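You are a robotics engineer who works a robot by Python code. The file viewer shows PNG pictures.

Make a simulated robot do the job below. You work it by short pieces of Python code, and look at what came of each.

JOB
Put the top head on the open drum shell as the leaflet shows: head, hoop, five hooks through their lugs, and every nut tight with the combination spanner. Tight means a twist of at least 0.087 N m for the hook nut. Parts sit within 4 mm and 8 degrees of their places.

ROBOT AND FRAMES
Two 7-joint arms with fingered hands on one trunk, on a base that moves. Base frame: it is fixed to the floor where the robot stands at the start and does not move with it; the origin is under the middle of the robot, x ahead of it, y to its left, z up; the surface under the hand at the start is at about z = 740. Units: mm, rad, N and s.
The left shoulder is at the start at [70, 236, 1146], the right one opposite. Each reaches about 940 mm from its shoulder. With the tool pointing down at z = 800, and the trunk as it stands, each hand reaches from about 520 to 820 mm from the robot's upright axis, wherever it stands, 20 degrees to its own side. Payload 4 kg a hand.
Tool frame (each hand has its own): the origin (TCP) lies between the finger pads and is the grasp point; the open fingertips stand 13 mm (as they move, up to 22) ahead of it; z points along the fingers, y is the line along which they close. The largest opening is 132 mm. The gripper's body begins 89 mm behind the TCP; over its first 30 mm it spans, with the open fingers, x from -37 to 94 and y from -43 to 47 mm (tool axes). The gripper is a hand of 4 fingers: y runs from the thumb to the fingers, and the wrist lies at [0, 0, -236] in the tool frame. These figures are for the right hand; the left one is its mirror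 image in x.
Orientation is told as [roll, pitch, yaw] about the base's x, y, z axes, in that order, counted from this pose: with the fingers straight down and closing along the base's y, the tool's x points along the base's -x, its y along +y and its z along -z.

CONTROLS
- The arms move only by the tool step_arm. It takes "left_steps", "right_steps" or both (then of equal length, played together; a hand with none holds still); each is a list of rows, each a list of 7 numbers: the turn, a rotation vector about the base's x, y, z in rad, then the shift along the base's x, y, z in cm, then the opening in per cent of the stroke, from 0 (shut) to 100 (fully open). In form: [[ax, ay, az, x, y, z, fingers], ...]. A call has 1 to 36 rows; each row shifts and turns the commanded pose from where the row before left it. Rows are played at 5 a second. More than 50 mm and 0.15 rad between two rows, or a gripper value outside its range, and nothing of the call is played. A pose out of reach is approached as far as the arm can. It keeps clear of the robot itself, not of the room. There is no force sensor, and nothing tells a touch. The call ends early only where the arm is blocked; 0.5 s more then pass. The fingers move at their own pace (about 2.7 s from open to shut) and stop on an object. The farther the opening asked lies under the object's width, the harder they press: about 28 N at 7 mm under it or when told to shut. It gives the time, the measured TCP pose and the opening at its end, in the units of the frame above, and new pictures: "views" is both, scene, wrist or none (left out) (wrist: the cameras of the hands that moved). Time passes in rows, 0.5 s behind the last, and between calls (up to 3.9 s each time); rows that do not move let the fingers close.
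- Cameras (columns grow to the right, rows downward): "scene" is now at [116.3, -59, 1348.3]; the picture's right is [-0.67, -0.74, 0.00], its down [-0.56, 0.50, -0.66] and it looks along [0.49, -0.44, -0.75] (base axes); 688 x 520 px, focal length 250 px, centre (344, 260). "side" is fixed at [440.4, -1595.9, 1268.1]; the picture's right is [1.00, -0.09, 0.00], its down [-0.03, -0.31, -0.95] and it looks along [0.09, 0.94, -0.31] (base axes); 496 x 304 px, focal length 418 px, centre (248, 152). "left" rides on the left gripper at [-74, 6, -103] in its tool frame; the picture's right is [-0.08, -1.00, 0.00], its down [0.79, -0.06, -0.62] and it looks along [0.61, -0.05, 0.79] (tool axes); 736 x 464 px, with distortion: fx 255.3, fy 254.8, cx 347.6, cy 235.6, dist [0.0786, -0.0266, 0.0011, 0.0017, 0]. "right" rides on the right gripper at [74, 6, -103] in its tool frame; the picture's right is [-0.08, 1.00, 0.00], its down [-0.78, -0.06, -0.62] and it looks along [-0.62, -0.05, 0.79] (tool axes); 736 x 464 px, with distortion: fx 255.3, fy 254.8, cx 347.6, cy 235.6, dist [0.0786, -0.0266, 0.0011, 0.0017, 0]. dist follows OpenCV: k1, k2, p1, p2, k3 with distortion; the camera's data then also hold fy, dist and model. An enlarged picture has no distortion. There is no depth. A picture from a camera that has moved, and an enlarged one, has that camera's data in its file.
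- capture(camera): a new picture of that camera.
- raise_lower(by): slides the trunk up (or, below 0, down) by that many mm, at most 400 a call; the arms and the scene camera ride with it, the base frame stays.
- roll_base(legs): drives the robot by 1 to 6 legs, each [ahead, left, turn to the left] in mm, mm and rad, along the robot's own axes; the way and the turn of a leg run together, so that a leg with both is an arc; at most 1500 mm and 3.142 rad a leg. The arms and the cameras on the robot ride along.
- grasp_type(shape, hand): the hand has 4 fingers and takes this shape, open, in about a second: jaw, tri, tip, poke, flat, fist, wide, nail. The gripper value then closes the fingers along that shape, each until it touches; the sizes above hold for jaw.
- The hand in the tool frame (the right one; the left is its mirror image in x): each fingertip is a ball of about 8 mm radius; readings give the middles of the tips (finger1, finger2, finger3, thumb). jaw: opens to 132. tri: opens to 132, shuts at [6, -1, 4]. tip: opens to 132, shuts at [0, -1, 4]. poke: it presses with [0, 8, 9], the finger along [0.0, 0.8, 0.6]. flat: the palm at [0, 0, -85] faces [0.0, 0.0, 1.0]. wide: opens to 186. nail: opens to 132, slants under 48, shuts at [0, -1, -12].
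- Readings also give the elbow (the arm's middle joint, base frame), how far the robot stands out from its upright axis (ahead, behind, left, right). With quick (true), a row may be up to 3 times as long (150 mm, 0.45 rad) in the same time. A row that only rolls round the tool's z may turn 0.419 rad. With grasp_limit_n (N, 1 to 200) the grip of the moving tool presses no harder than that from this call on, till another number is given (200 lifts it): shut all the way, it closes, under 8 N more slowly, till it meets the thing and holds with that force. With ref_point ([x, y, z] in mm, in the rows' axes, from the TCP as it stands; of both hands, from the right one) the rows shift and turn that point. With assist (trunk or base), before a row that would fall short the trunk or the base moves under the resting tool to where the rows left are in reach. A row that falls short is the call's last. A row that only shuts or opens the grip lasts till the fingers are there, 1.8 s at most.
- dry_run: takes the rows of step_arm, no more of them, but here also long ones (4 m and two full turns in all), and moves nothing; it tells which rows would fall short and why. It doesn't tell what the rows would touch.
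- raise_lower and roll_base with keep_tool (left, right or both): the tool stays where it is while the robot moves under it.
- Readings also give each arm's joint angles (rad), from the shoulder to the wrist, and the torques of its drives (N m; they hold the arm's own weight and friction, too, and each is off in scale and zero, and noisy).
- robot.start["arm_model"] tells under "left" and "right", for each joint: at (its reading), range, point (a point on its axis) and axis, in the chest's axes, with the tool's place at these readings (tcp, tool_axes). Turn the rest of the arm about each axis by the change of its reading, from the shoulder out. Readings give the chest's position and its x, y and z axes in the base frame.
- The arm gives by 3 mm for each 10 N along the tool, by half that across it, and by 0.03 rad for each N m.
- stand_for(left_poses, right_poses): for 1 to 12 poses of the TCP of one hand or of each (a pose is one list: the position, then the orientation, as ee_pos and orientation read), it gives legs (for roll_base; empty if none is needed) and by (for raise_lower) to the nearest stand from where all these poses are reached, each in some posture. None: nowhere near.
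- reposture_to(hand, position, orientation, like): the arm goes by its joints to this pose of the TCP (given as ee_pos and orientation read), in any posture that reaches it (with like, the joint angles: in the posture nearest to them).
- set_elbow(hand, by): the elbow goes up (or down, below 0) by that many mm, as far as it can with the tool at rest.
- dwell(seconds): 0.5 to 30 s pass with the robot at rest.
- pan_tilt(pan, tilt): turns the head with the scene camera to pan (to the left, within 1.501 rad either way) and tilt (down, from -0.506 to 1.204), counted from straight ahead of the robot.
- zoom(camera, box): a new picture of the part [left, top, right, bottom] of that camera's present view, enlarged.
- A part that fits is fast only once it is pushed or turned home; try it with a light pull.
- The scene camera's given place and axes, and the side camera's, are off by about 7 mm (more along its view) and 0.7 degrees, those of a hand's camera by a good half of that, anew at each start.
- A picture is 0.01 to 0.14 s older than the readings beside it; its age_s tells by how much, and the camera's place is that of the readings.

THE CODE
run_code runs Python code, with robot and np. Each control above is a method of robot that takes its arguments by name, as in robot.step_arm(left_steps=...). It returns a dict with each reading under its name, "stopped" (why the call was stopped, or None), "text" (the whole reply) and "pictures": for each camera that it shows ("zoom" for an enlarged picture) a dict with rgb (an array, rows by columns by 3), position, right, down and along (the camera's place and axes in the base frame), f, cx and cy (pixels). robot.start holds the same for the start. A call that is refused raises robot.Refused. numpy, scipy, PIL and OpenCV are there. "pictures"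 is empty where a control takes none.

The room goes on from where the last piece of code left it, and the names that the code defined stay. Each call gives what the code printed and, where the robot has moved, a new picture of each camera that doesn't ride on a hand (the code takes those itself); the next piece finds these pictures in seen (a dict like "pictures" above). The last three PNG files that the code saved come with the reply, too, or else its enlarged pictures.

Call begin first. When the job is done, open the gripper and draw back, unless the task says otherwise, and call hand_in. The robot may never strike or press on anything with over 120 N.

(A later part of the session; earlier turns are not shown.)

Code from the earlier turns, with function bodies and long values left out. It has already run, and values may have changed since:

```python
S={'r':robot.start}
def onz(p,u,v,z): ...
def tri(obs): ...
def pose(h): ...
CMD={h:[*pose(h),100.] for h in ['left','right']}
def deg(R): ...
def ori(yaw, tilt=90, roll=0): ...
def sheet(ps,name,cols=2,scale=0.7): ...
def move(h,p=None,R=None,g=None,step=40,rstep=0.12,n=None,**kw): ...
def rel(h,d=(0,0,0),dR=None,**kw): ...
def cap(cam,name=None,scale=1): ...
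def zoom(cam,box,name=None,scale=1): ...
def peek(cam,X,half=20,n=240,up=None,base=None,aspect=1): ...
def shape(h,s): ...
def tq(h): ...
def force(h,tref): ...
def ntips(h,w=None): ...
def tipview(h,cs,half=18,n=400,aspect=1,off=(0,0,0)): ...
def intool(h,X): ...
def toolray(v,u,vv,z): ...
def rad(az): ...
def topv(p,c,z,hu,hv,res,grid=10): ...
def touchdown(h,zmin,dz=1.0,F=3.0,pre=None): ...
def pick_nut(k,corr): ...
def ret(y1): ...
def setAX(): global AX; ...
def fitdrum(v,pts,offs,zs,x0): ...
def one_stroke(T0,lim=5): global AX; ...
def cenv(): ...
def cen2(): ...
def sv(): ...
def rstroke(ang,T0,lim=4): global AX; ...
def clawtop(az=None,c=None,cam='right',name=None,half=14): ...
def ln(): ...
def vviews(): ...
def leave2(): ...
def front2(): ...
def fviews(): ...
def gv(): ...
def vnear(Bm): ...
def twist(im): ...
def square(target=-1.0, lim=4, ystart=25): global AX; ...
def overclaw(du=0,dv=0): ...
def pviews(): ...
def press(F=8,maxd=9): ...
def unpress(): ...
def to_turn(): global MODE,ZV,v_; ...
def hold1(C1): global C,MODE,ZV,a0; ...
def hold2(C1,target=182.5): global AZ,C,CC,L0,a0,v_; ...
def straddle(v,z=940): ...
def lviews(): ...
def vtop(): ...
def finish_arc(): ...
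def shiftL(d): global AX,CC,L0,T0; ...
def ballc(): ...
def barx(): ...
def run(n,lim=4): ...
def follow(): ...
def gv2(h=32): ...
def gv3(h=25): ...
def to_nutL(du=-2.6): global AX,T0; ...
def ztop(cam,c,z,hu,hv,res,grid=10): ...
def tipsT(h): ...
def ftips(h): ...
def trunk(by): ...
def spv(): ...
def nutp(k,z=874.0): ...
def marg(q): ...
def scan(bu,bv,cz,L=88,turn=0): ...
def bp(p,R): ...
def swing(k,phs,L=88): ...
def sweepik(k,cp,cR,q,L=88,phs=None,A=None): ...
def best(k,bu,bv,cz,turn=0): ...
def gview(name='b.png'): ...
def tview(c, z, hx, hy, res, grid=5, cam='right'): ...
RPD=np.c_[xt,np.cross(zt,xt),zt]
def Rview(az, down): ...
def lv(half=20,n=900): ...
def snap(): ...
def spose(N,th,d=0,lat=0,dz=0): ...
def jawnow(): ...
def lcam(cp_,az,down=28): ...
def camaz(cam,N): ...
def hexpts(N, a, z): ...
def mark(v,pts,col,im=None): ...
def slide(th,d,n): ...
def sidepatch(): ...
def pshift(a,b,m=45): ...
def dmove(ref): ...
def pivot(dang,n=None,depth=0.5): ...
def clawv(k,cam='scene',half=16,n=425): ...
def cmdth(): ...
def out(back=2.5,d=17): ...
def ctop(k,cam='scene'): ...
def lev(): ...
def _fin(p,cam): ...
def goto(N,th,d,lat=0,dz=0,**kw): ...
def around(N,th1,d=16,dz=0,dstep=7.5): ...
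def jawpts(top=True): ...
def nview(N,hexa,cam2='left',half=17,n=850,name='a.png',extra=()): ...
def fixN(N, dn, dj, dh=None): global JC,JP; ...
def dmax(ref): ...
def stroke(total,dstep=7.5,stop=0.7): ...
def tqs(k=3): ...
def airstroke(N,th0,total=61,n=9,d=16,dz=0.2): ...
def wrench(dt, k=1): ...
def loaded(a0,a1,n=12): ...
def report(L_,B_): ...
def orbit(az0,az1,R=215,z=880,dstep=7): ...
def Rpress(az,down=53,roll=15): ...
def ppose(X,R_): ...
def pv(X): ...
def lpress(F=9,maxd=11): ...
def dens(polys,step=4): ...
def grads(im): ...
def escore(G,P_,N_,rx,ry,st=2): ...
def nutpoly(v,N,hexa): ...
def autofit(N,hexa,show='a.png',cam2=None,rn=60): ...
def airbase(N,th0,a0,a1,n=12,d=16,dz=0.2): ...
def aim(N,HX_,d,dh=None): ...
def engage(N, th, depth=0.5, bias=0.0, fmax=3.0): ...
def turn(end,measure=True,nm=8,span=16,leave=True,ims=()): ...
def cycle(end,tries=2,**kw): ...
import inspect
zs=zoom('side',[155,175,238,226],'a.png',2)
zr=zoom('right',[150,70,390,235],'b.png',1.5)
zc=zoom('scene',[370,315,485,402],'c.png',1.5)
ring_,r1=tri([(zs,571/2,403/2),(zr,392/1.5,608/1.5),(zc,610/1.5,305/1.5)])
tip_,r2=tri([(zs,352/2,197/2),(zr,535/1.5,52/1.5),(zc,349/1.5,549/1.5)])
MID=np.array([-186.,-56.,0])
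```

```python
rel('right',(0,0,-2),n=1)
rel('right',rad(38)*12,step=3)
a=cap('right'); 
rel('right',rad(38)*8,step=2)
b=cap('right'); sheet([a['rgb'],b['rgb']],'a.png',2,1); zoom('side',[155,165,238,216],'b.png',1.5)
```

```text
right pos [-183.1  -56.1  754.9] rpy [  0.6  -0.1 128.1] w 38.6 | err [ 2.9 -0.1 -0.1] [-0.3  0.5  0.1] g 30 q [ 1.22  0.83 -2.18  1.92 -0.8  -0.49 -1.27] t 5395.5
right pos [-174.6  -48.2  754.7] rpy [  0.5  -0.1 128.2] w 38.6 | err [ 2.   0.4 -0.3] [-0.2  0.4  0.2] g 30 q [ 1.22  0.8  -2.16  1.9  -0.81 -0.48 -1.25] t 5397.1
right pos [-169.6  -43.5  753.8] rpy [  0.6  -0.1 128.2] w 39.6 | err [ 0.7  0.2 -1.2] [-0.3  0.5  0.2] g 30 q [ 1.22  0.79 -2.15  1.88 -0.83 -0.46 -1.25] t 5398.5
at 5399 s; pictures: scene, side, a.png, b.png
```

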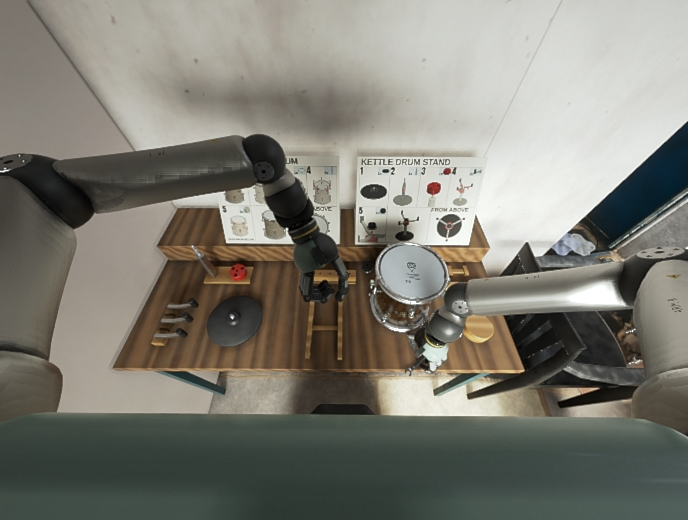

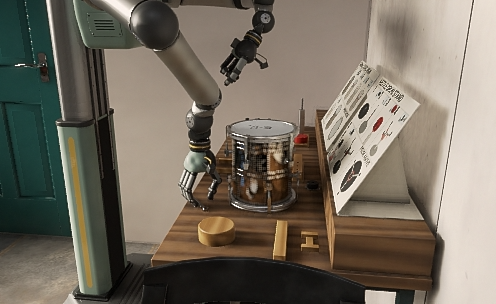

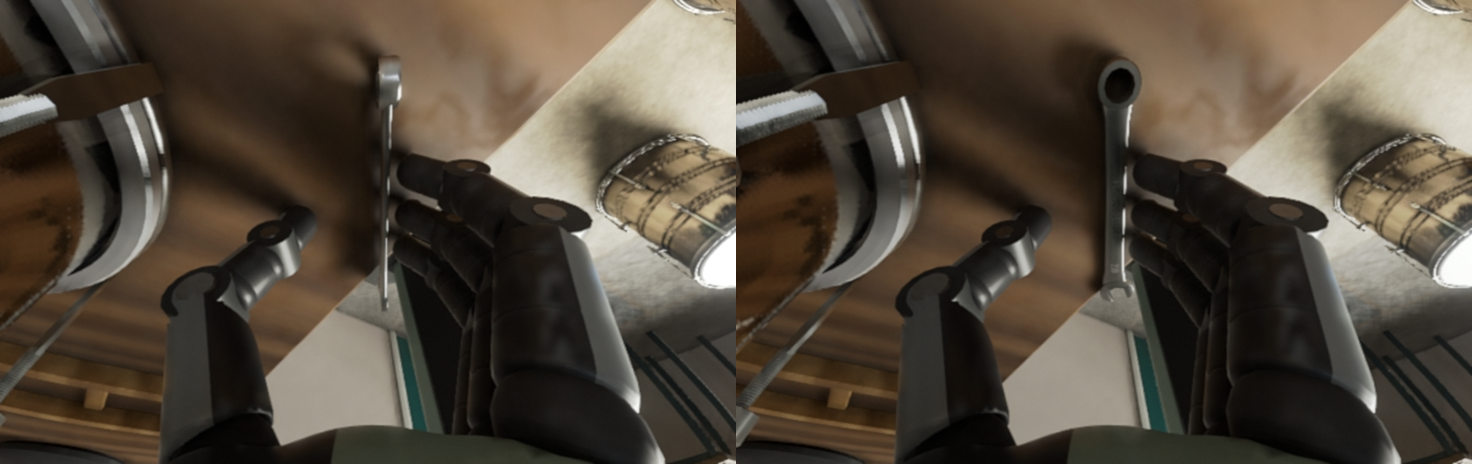

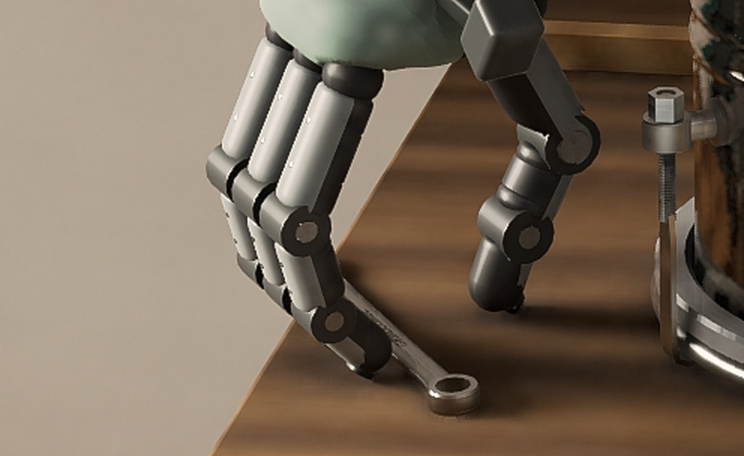

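```python
rel('right',-rad(38)*8+[0,0,2],step=4)
move('right',MID+[5,5,800],None,30,step=15)
pr=cap('right'); t1=topv(pr,(-180,-52),743,70,70,0.16,10); 
t2=ztop('scene',(-180,-52),743,70,70,0.16,10)
sheet([t1 if isinstance(t1,np.ndarray) else t1['rgb'],t2 if isinstance(t2,np.ndarray) else t2['rgb']],'a.png',2,1)
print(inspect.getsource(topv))
import re
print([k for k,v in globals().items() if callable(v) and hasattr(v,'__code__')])
```

```text
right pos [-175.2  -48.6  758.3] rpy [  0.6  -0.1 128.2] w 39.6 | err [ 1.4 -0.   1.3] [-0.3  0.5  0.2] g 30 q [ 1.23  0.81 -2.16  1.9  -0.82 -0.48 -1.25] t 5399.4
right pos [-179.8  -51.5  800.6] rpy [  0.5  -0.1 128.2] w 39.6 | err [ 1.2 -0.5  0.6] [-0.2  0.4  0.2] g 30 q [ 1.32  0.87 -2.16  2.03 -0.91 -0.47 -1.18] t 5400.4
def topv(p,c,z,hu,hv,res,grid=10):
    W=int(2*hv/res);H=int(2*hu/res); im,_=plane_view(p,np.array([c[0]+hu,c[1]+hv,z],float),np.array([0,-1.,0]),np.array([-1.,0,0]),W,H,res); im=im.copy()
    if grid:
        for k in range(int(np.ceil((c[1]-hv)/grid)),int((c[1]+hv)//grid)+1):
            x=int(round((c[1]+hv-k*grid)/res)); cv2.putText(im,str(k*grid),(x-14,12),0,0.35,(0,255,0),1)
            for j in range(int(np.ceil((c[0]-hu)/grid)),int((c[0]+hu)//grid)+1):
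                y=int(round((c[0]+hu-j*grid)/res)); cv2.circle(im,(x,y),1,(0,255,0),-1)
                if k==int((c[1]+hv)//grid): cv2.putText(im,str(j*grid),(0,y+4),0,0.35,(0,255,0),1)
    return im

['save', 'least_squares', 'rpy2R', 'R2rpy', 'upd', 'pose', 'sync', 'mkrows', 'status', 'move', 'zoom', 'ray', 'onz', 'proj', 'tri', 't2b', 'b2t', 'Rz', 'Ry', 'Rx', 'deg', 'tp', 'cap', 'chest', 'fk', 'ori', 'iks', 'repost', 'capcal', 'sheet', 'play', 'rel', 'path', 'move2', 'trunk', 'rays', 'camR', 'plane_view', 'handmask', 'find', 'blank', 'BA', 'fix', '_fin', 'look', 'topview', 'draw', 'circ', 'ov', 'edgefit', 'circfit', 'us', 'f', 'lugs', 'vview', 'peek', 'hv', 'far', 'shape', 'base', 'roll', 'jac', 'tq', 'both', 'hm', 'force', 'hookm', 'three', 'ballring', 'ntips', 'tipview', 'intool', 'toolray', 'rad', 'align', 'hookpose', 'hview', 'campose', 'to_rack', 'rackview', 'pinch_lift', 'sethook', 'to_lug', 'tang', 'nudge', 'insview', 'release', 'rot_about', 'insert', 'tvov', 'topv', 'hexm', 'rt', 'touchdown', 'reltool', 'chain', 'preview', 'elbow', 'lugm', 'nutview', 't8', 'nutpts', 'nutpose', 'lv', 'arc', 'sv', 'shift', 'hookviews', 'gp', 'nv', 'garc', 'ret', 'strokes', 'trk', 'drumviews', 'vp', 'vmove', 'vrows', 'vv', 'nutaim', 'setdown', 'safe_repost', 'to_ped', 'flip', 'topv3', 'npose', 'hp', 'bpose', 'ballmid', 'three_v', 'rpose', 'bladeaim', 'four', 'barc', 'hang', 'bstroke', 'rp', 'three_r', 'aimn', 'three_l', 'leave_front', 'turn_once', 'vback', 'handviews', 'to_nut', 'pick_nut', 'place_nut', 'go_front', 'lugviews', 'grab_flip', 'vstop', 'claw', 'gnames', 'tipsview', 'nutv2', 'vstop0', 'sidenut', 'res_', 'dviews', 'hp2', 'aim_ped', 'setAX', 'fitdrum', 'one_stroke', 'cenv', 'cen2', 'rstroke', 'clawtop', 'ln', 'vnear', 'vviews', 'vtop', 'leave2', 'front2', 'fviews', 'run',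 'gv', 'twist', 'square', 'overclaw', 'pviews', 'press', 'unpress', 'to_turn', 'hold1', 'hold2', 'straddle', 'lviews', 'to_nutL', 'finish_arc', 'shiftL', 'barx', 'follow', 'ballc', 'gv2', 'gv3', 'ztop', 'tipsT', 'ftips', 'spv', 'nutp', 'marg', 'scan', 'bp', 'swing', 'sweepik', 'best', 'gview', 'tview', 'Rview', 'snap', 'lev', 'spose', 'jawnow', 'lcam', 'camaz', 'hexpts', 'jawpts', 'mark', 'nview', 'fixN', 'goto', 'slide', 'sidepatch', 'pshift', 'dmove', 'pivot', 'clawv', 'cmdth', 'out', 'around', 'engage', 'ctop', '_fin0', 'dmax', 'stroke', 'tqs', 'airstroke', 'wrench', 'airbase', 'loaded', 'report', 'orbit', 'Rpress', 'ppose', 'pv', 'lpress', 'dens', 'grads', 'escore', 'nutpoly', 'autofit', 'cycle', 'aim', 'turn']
at 5400 s; pictures: scene, side, a.png
```

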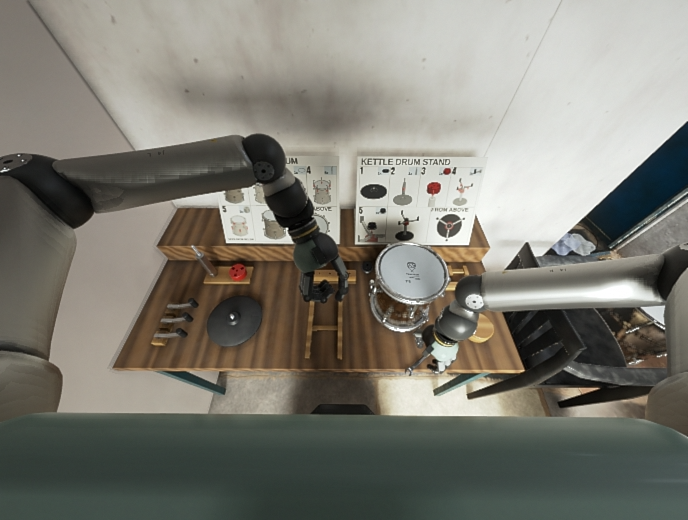

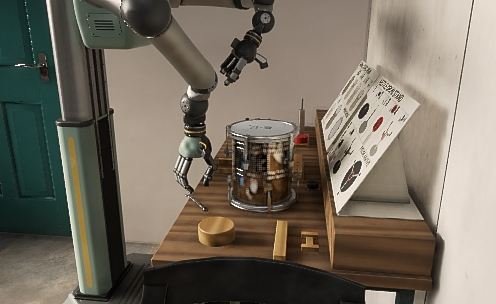

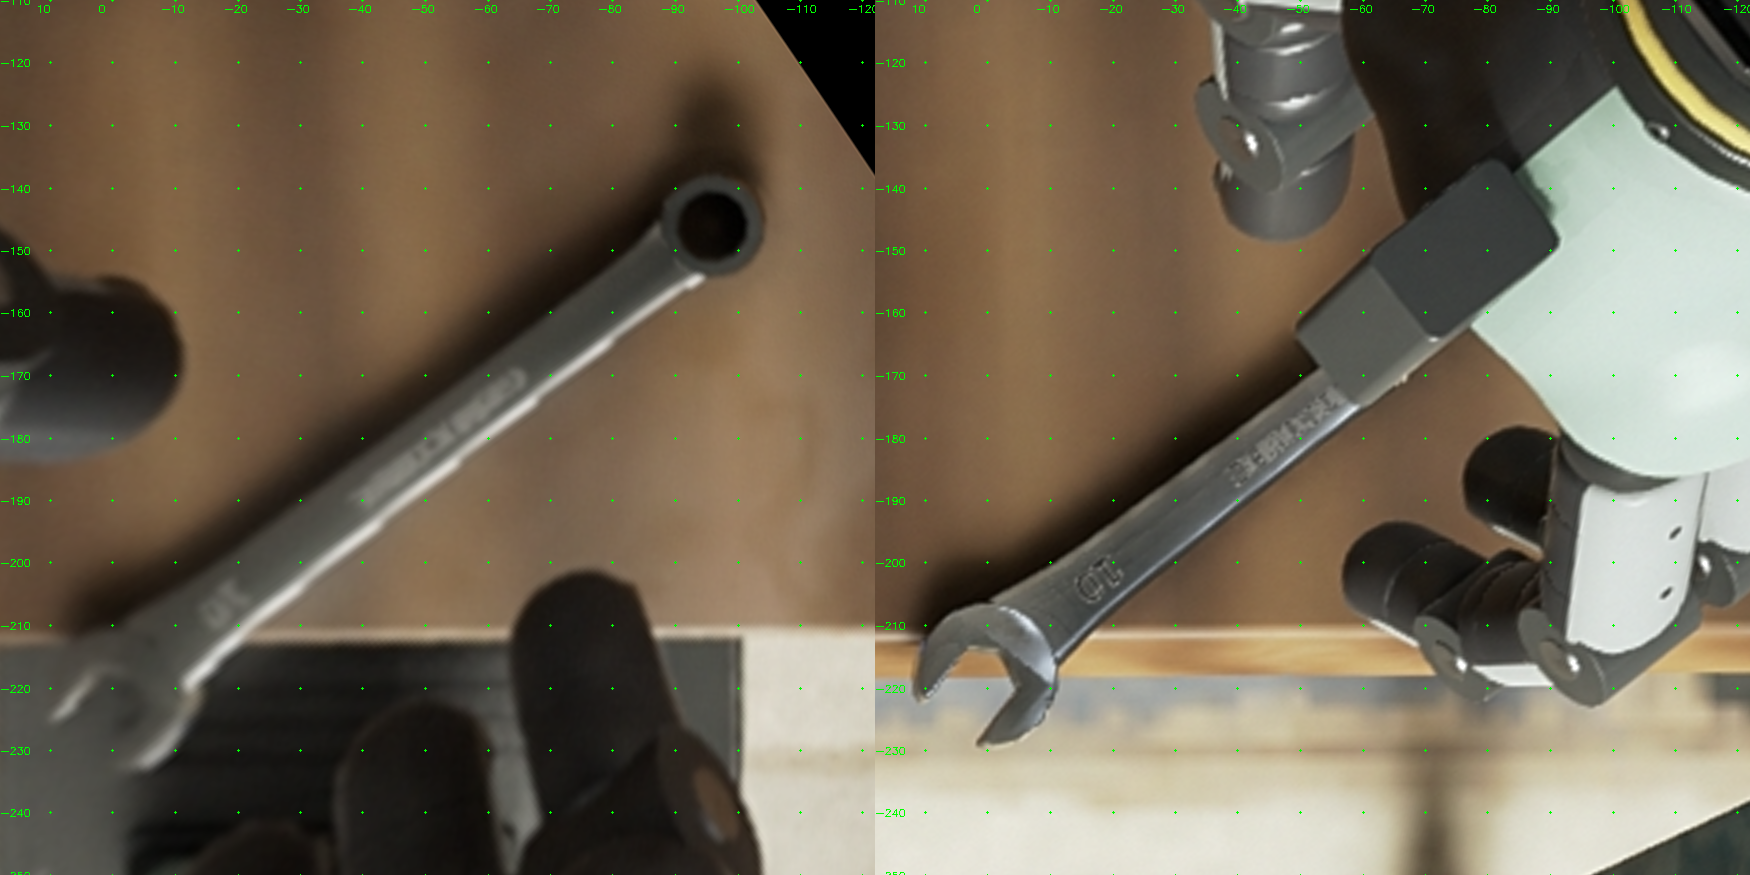

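```python
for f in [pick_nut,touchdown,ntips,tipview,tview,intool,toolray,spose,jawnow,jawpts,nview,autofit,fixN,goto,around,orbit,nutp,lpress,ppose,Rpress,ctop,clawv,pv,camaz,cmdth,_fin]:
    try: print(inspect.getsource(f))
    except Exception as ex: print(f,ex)
rel('right',-rad(38)*35+[0,0,10],step=20)
shape('right','nail'); move('right',None,None,18); print(S['r']['right_fingertips'],S['r']['right_grip_width'])
cap('right','a.png'); zoom('side',[130,140,250,215],'b.png',1.5)
```

```text
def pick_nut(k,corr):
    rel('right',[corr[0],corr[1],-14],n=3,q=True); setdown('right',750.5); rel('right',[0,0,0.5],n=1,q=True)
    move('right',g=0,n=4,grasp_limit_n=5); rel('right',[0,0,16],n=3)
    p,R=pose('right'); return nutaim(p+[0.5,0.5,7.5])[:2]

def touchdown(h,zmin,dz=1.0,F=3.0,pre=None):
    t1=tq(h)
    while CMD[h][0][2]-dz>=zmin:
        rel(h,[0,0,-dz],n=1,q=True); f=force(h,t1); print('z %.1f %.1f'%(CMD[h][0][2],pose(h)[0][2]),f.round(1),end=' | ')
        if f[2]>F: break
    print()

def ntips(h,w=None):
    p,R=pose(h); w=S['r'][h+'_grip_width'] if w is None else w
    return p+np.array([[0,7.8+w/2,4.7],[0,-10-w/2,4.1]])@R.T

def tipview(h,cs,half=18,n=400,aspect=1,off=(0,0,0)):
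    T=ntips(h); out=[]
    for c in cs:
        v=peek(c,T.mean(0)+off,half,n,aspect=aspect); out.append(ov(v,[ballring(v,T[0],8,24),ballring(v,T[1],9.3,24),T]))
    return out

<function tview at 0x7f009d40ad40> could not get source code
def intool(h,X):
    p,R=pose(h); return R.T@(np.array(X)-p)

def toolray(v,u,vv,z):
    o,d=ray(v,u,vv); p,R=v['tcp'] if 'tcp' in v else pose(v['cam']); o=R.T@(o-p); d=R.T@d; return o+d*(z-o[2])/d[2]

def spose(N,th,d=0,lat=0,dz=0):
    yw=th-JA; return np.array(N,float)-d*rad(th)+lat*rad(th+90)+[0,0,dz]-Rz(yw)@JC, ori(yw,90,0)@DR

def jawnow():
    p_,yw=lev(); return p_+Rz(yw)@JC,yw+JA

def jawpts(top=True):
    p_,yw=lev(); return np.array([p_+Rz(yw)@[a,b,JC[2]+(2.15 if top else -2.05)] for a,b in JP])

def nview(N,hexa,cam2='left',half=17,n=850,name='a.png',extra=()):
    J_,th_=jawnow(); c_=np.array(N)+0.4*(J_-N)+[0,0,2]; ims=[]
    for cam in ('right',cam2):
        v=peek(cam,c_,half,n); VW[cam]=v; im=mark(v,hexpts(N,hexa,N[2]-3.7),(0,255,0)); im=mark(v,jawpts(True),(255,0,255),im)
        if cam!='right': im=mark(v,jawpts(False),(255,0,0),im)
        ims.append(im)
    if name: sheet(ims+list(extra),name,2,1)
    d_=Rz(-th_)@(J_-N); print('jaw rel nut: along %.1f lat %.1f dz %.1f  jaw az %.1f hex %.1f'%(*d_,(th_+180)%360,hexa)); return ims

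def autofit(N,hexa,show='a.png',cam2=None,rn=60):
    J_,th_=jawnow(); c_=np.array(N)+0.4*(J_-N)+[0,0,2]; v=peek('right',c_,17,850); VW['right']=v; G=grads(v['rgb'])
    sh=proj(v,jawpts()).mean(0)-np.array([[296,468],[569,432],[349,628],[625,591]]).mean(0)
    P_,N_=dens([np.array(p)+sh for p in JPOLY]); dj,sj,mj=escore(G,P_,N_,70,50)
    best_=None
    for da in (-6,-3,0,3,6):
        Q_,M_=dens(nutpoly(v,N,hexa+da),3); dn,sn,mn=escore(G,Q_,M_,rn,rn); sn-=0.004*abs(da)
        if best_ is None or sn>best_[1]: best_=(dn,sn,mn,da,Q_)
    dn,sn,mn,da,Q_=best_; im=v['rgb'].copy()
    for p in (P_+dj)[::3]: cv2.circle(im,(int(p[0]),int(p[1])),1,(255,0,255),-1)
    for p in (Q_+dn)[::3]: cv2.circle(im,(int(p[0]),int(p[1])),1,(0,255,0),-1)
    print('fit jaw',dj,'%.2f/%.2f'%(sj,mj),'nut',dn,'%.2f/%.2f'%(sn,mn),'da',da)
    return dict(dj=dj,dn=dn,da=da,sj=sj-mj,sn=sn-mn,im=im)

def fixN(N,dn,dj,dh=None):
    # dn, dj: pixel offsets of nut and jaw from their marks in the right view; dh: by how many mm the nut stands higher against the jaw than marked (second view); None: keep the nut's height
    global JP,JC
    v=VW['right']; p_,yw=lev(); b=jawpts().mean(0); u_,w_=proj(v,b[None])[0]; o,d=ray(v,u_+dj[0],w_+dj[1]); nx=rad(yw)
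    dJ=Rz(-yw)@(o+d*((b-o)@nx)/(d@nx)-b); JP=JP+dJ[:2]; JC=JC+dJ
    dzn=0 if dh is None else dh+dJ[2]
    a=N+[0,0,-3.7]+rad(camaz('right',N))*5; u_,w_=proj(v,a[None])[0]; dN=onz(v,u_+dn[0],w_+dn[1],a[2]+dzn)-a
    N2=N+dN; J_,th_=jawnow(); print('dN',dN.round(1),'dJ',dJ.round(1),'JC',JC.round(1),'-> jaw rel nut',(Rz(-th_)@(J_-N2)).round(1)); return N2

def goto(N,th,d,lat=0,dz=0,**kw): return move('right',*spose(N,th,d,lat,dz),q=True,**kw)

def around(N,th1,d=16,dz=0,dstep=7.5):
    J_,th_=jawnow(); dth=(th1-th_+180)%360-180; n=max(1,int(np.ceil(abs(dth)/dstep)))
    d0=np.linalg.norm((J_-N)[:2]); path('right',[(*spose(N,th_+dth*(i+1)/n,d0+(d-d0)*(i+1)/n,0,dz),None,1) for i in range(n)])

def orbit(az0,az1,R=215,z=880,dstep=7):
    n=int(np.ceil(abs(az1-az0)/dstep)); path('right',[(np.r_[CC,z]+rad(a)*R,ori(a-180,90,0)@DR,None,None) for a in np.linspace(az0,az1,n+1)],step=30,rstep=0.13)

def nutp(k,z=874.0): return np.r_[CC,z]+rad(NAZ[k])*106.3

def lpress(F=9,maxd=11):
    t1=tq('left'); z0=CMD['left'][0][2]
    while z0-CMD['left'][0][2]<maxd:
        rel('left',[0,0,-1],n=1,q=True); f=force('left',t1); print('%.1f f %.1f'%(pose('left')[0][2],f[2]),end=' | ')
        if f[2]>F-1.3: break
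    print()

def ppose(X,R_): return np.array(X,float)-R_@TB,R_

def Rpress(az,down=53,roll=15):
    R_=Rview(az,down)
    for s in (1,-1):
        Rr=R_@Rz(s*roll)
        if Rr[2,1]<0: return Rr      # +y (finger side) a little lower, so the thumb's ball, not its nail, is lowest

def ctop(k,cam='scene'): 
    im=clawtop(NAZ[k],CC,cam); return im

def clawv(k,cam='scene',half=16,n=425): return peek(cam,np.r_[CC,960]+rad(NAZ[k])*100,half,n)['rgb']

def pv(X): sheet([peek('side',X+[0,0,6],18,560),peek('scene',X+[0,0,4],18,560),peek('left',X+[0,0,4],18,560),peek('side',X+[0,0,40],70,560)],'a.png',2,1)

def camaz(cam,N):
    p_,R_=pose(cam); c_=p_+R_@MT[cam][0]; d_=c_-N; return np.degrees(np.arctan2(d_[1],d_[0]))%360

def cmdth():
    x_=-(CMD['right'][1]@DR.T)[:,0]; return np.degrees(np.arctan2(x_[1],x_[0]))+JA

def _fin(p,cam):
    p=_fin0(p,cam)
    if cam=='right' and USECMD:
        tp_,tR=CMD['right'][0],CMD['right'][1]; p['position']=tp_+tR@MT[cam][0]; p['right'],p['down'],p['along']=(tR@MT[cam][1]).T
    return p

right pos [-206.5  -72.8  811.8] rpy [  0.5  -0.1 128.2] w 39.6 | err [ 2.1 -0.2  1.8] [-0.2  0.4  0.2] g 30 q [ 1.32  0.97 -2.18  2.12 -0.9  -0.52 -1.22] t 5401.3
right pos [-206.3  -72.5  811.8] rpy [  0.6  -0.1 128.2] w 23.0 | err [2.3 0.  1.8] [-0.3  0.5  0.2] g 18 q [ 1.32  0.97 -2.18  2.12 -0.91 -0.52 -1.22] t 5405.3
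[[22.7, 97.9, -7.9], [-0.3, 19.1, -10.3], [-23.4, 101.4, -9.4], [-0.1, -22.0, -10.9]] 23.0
at 5405 s; pictures: scene, side, a.png, b.png
```

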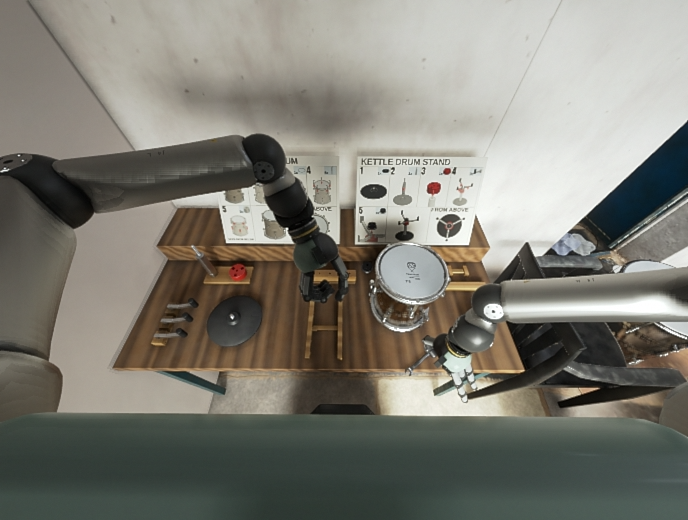

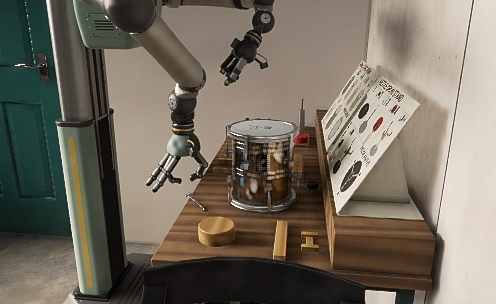

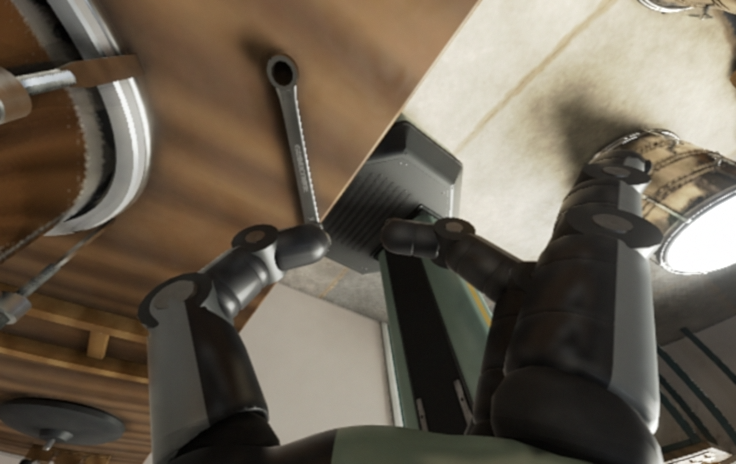

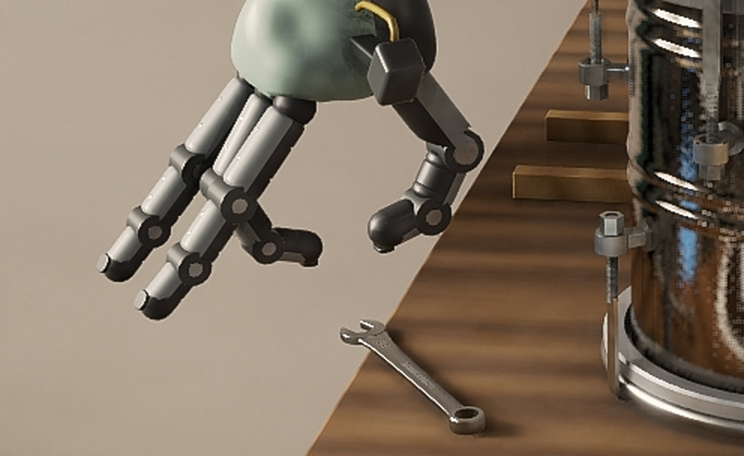

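```python
GS=np.array([-182.7,-47.6,0])+1.45*rad(217)
move('right',GS+[0,0,790],ori(127),None,step=20)
move('right',GS+[0,0,757],None,None,step=10)
p_,R_=pose('right'); print(ftips('right').round(1))
v=peek('right',np.r_[GS[:2],744],35,800); im=mark(v,ftips('right')[[1,3]]*[1,1,0]+[0,0,743],(0,255,0))
sheet([im,peek('side',np.r_[GS[:2],750],35,800)],'a.png',2,1)
```

```text
right pos [-181.9  -48.7  789.7] rpy [  0.4   0.1 127.3] w 23.7 | err [ 1.9 -0.3 -0.3] [-0.3  0.3  0.3] g 18 q [ 1.28  0.86 -2.15  2.01 -0.89 -0.49 -1.18] t 5406.3
right pos [-180.9  -49.4  757.2] rpy [  0.4   0.1 127.3] w 23.7 | err [ 2.9 -1.   0.2] [-0.3  0.3  0.3] g 18 q [ 1.21  0.82 -2.16  1.92 -0.82 -0.5  -1.24] t 5407.6
[[-243.4 -125.9  763.9]
 [-196.7  -61.5  767.8]
 [-277.1  -94.9  770. ]
 [-163.5  -36.   767.9]]
at 5408 s; pictures: scene, side, a.png
```

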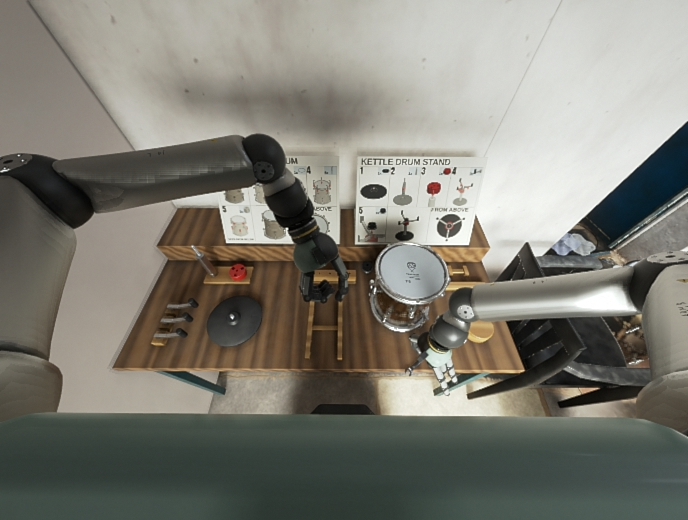

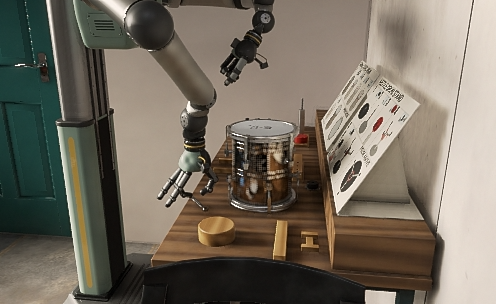

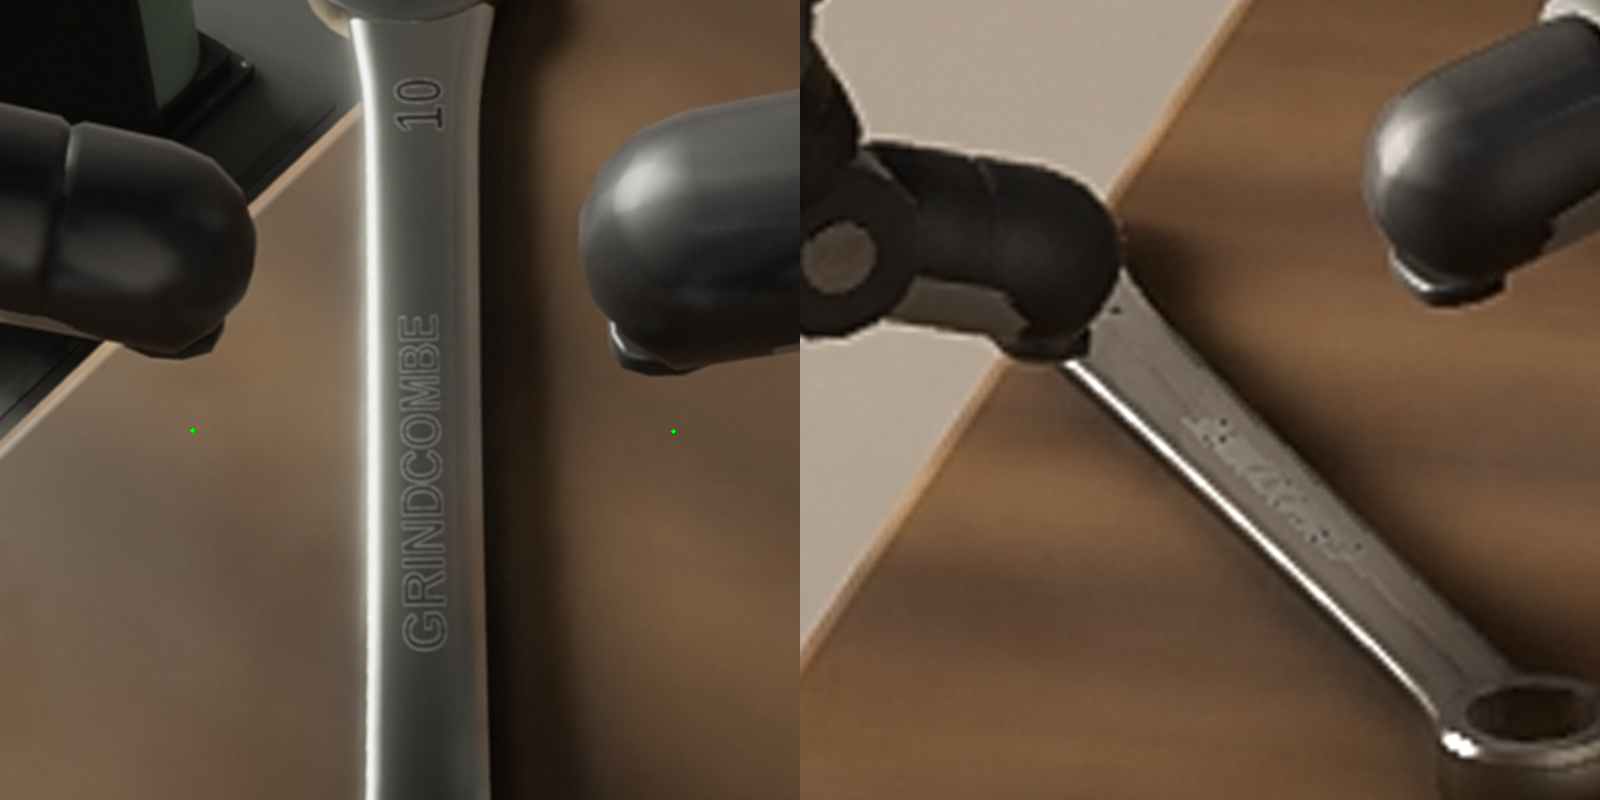

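```python
move('right',GS+[0,0,745],None,None,step=4)
touchdown('right',737,1.0,3.0)
sheet([peek('right',np.r_[GS[:2],745],22,800),peek('side',np.r_[GS[:2],746],22,800)],'a.png',2,1)
```

```text
right pos [-183.   -48.8  744.3] rpy [  0.4   0.1 127.3] w 23.7 | err [ 0.8 -0.3 -0.7] [-0.3  0.3  0.3] g 18 q [ 1.19  0.81 -2.16  1.89 -0.79 -0.5  -1.26] t 5408.7
z 744.0 744.5 [-0.6 -0.2  4.5] |
at 5409 s; pictures: scene, side, a.png
```

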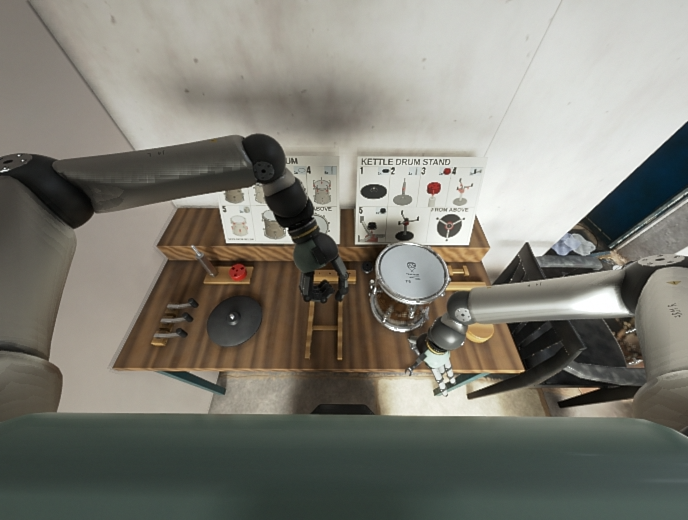

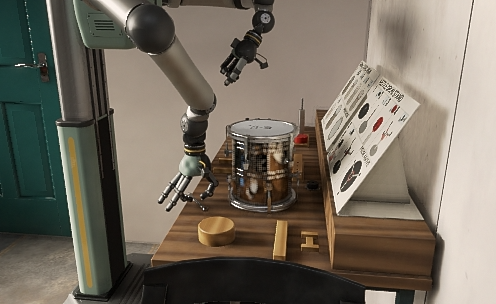

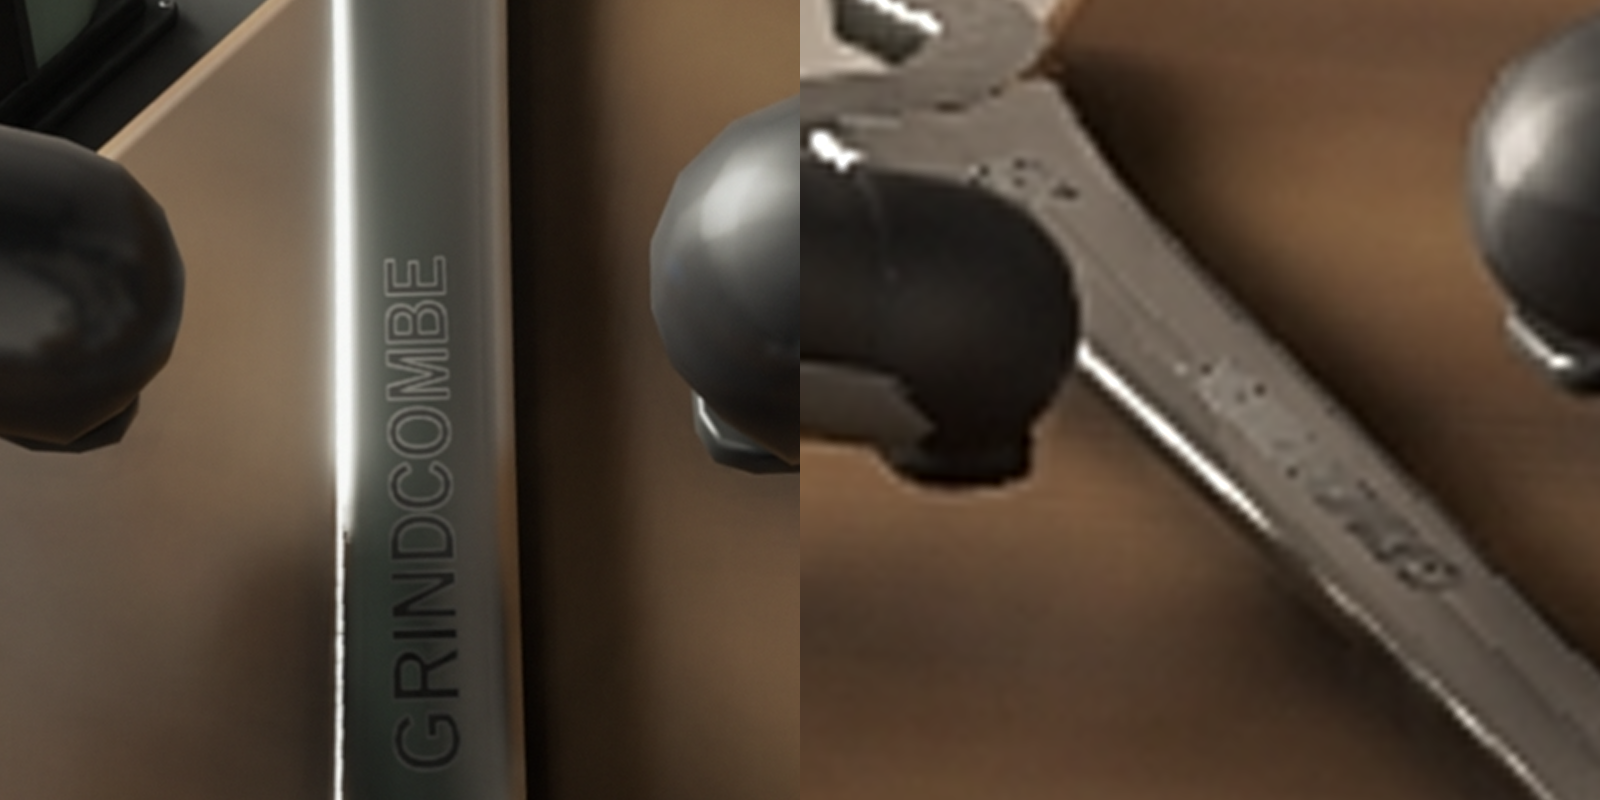

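```python
t1=tq('right')
for i in range(7):
    rel('right',[0,0,-1],n=1,q=True); f=force('right',t1); dz=pose('right')[0][2]-CMD['right'][0][2]; print('z %.1f %.1f'%(CMD['right'][0][2],pose('right')[0][2]),f.round(1),np.array(S['r']['right_fingertips'])[[1,3],2])
    if f[2]>5 and dz>1.2: break
sheet([peek('right',np.r_[GS[:2],745],22,800),peek('side',np.r_[GS[:2],746],26,800)],'a.png',2,1)
```

```text
z 743.0 743.1 [ 0.1  0.1 -2.1] [-10.5 -10.9]
z 742.0 743.0 [ 0.2  0.  -1.2] [-10.5 -10.9]
z 741.0 740.4 [ 0.2 -0.3 -1. ] [-10.5 -10.9]
z 740.0 740.2 [ 0.4 -0.3 -0.7] [-10.5 -10.9]
z 739.0 738.6 [ 0.2  0.  -2. ] [-10.5 -10.9]
z 738.0 737.7 [ 0.3 -0.5 -0.1] [-10.5 -10.9]
z 737.0 736.3 [ 0.5 -0.3 -2.5] [-10.5 -10.9]
at 5413 s; pictures: scene, side, a.png
```

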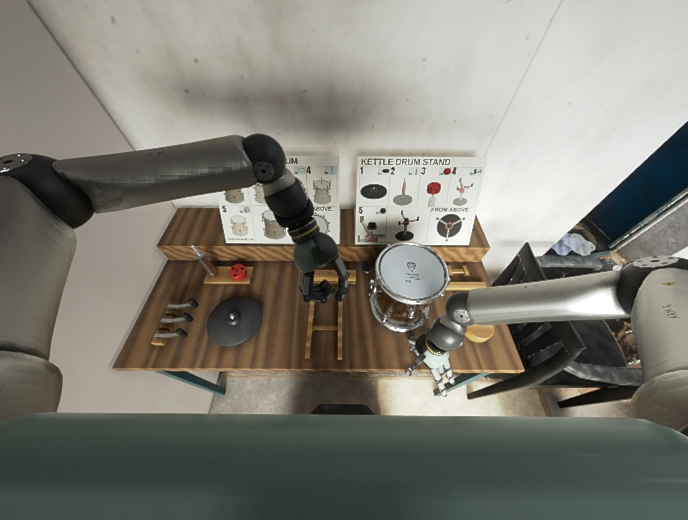

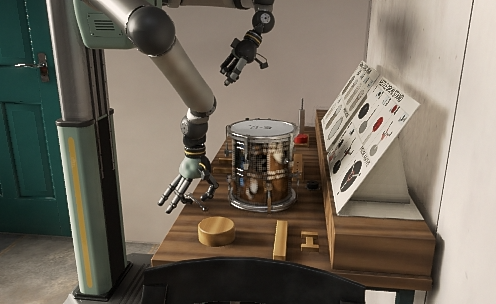

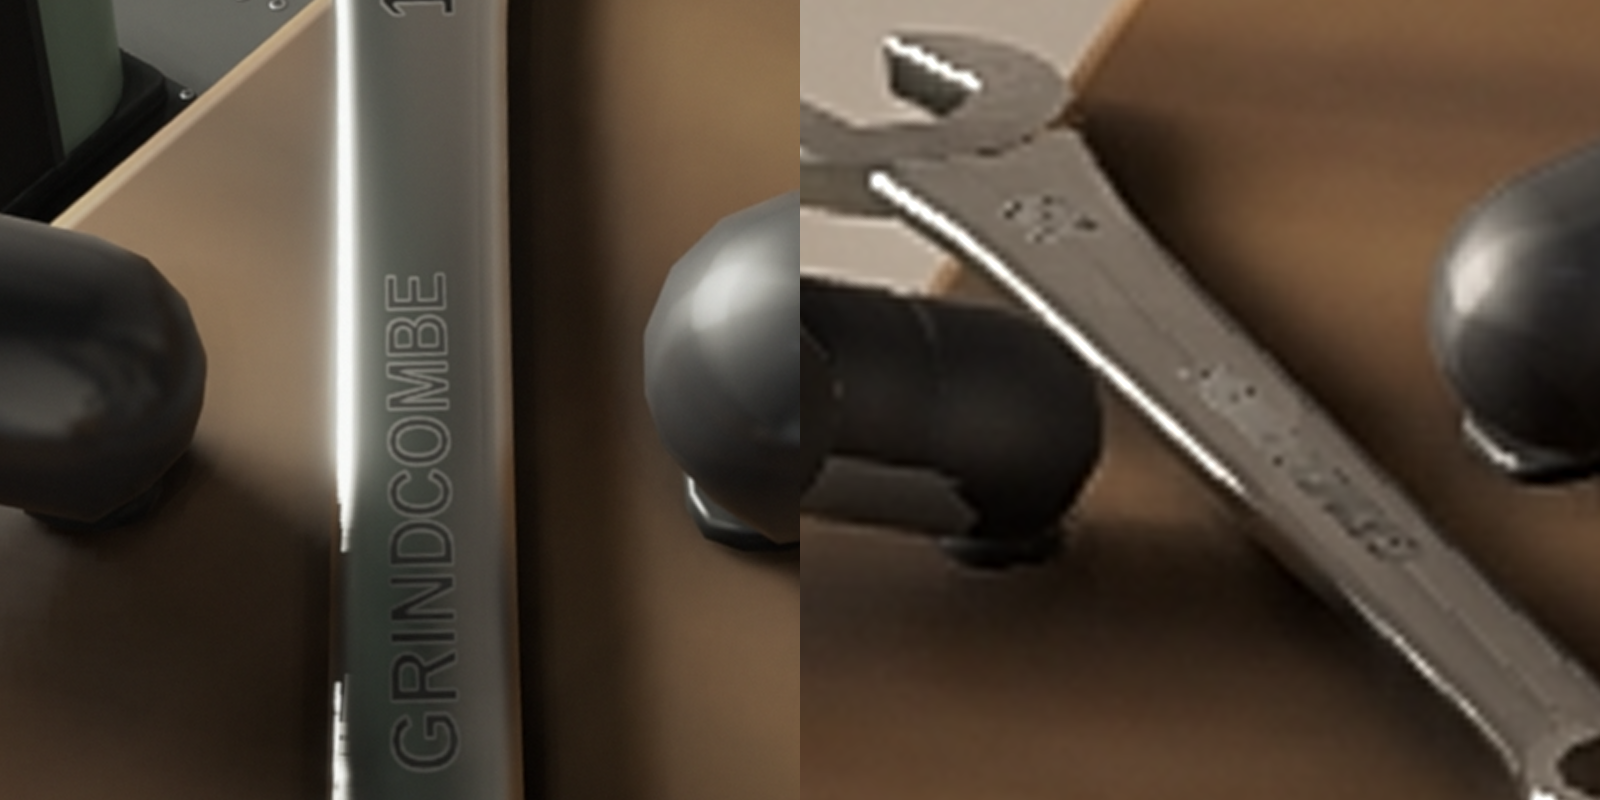

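```python
for i in range(4):
    rel('right',[0,0,-1],n=1,q=True); f=force('right',t1); dz=pose('right')[0][2]-CMD['right'][0][2]; print('z %.1f %.1f'%(CMD['right'][0][2],pose('right')[0][2]),f.round(1),np.array(S['r']['right_fingertips'])[[1,3],2])
    if f[2]>2.5 and dz>0.5: break
sheet([peek('right',np.r_[GS[:2],745],22,800),peek('side',np.r_[GS[:2],746],30,800)],'a.png',2,1)
```

```text
z 736.0 736.1 [0.3 0.4 0.9] [-10.5 -10.9]
z 735.0 736.5 [0.6 0.5 1.3] [-10.5 -13. ]
z 734.0 736.1 [0.7 0.1 4.8] [-10.5 -13. ]
at 5414 s; pictures: scene, side, a.png
```

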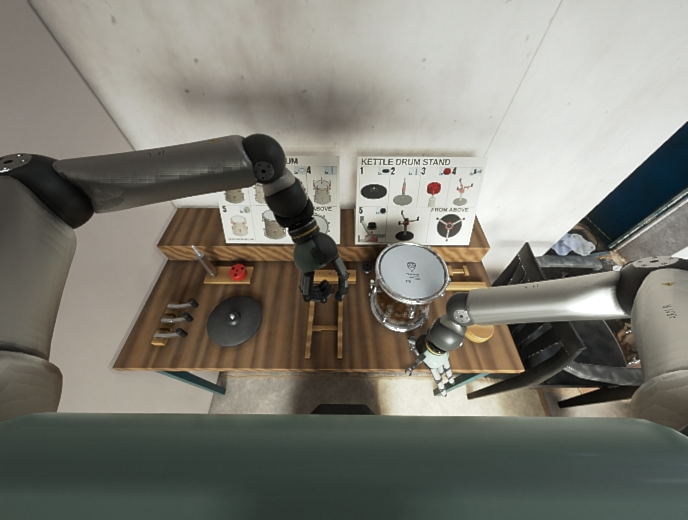

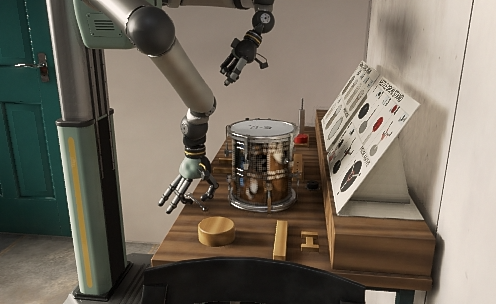

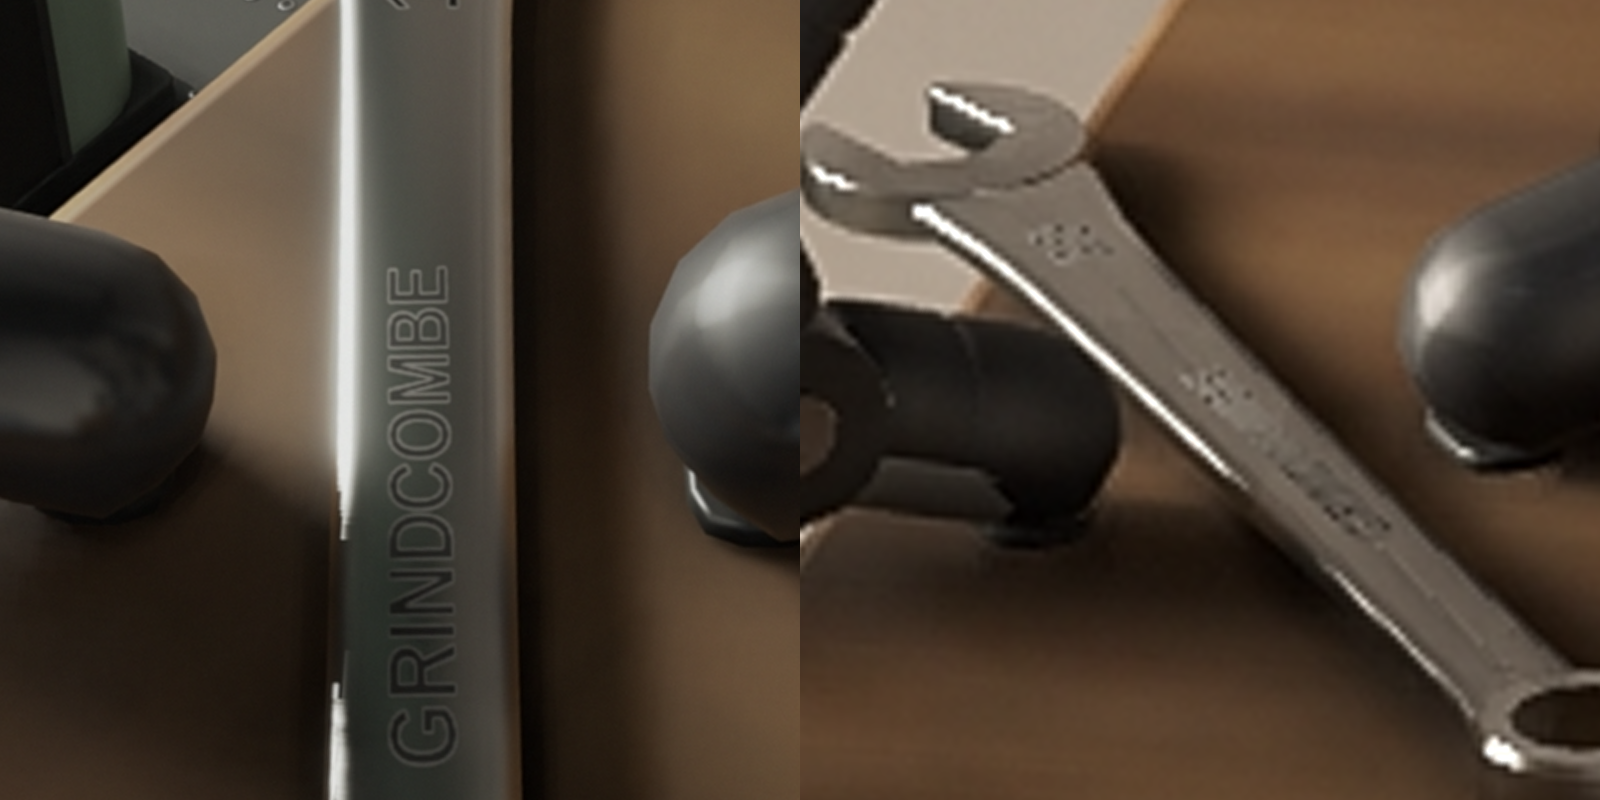

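```python
rel('right',[0,0,0.7],n=1,q=True)
move('right',g=0,n=6,grasp_limit_n=5); print(S['r']['right_fingertips'])
a=[peek('right',np.r_[GS[:2],745],22,700),peek('side',np.r_[GS[:2],746],45,700)]
rel('right',[0,0,10],n=4); print(S['r']['right_fingertips'])
a+=[peek('right',np.r_[GS[:2],753],22,700),peek('side',np.r_[GS[:2],750],45,700)]
sheet(a,'a.png',2,1)
```

```text
right pos [-182.5  -48.1  736.3] rpy [  0.3   0.  127.3] w 7.0 | err [1.4 0.3 1.6] [-0.2  0.3  0.3] g 0 q [ 1.17  0.79 -2.16  1.86 -0.77 -0.5  -1.28] t 5415.9
[[23.2, 94.1, -4.6], [0.2, 9.6, -12.2], [-24.0, 95.5, -6.2], [0.6, -13.5, -12.4]]
right pos [-183.5  -48.6  744.4] rpy [  0.3   0.  127.3] w 4.0 | err [ 0.4 -0.1 -0.3] [-0.2  0.3  0.3] g 0 q [ 1.18  0.81 -2.15  1.89 -0.79 -0.5  -1.26] t 5417.0
[[22.8, 83.5, 1.2], [0.0, 8.7, -10.2], [-22.7, 82.5, 2.2], [0.6, -13.5, -12.4]]
at 5417 s; pictures: scene, side, a.png
```

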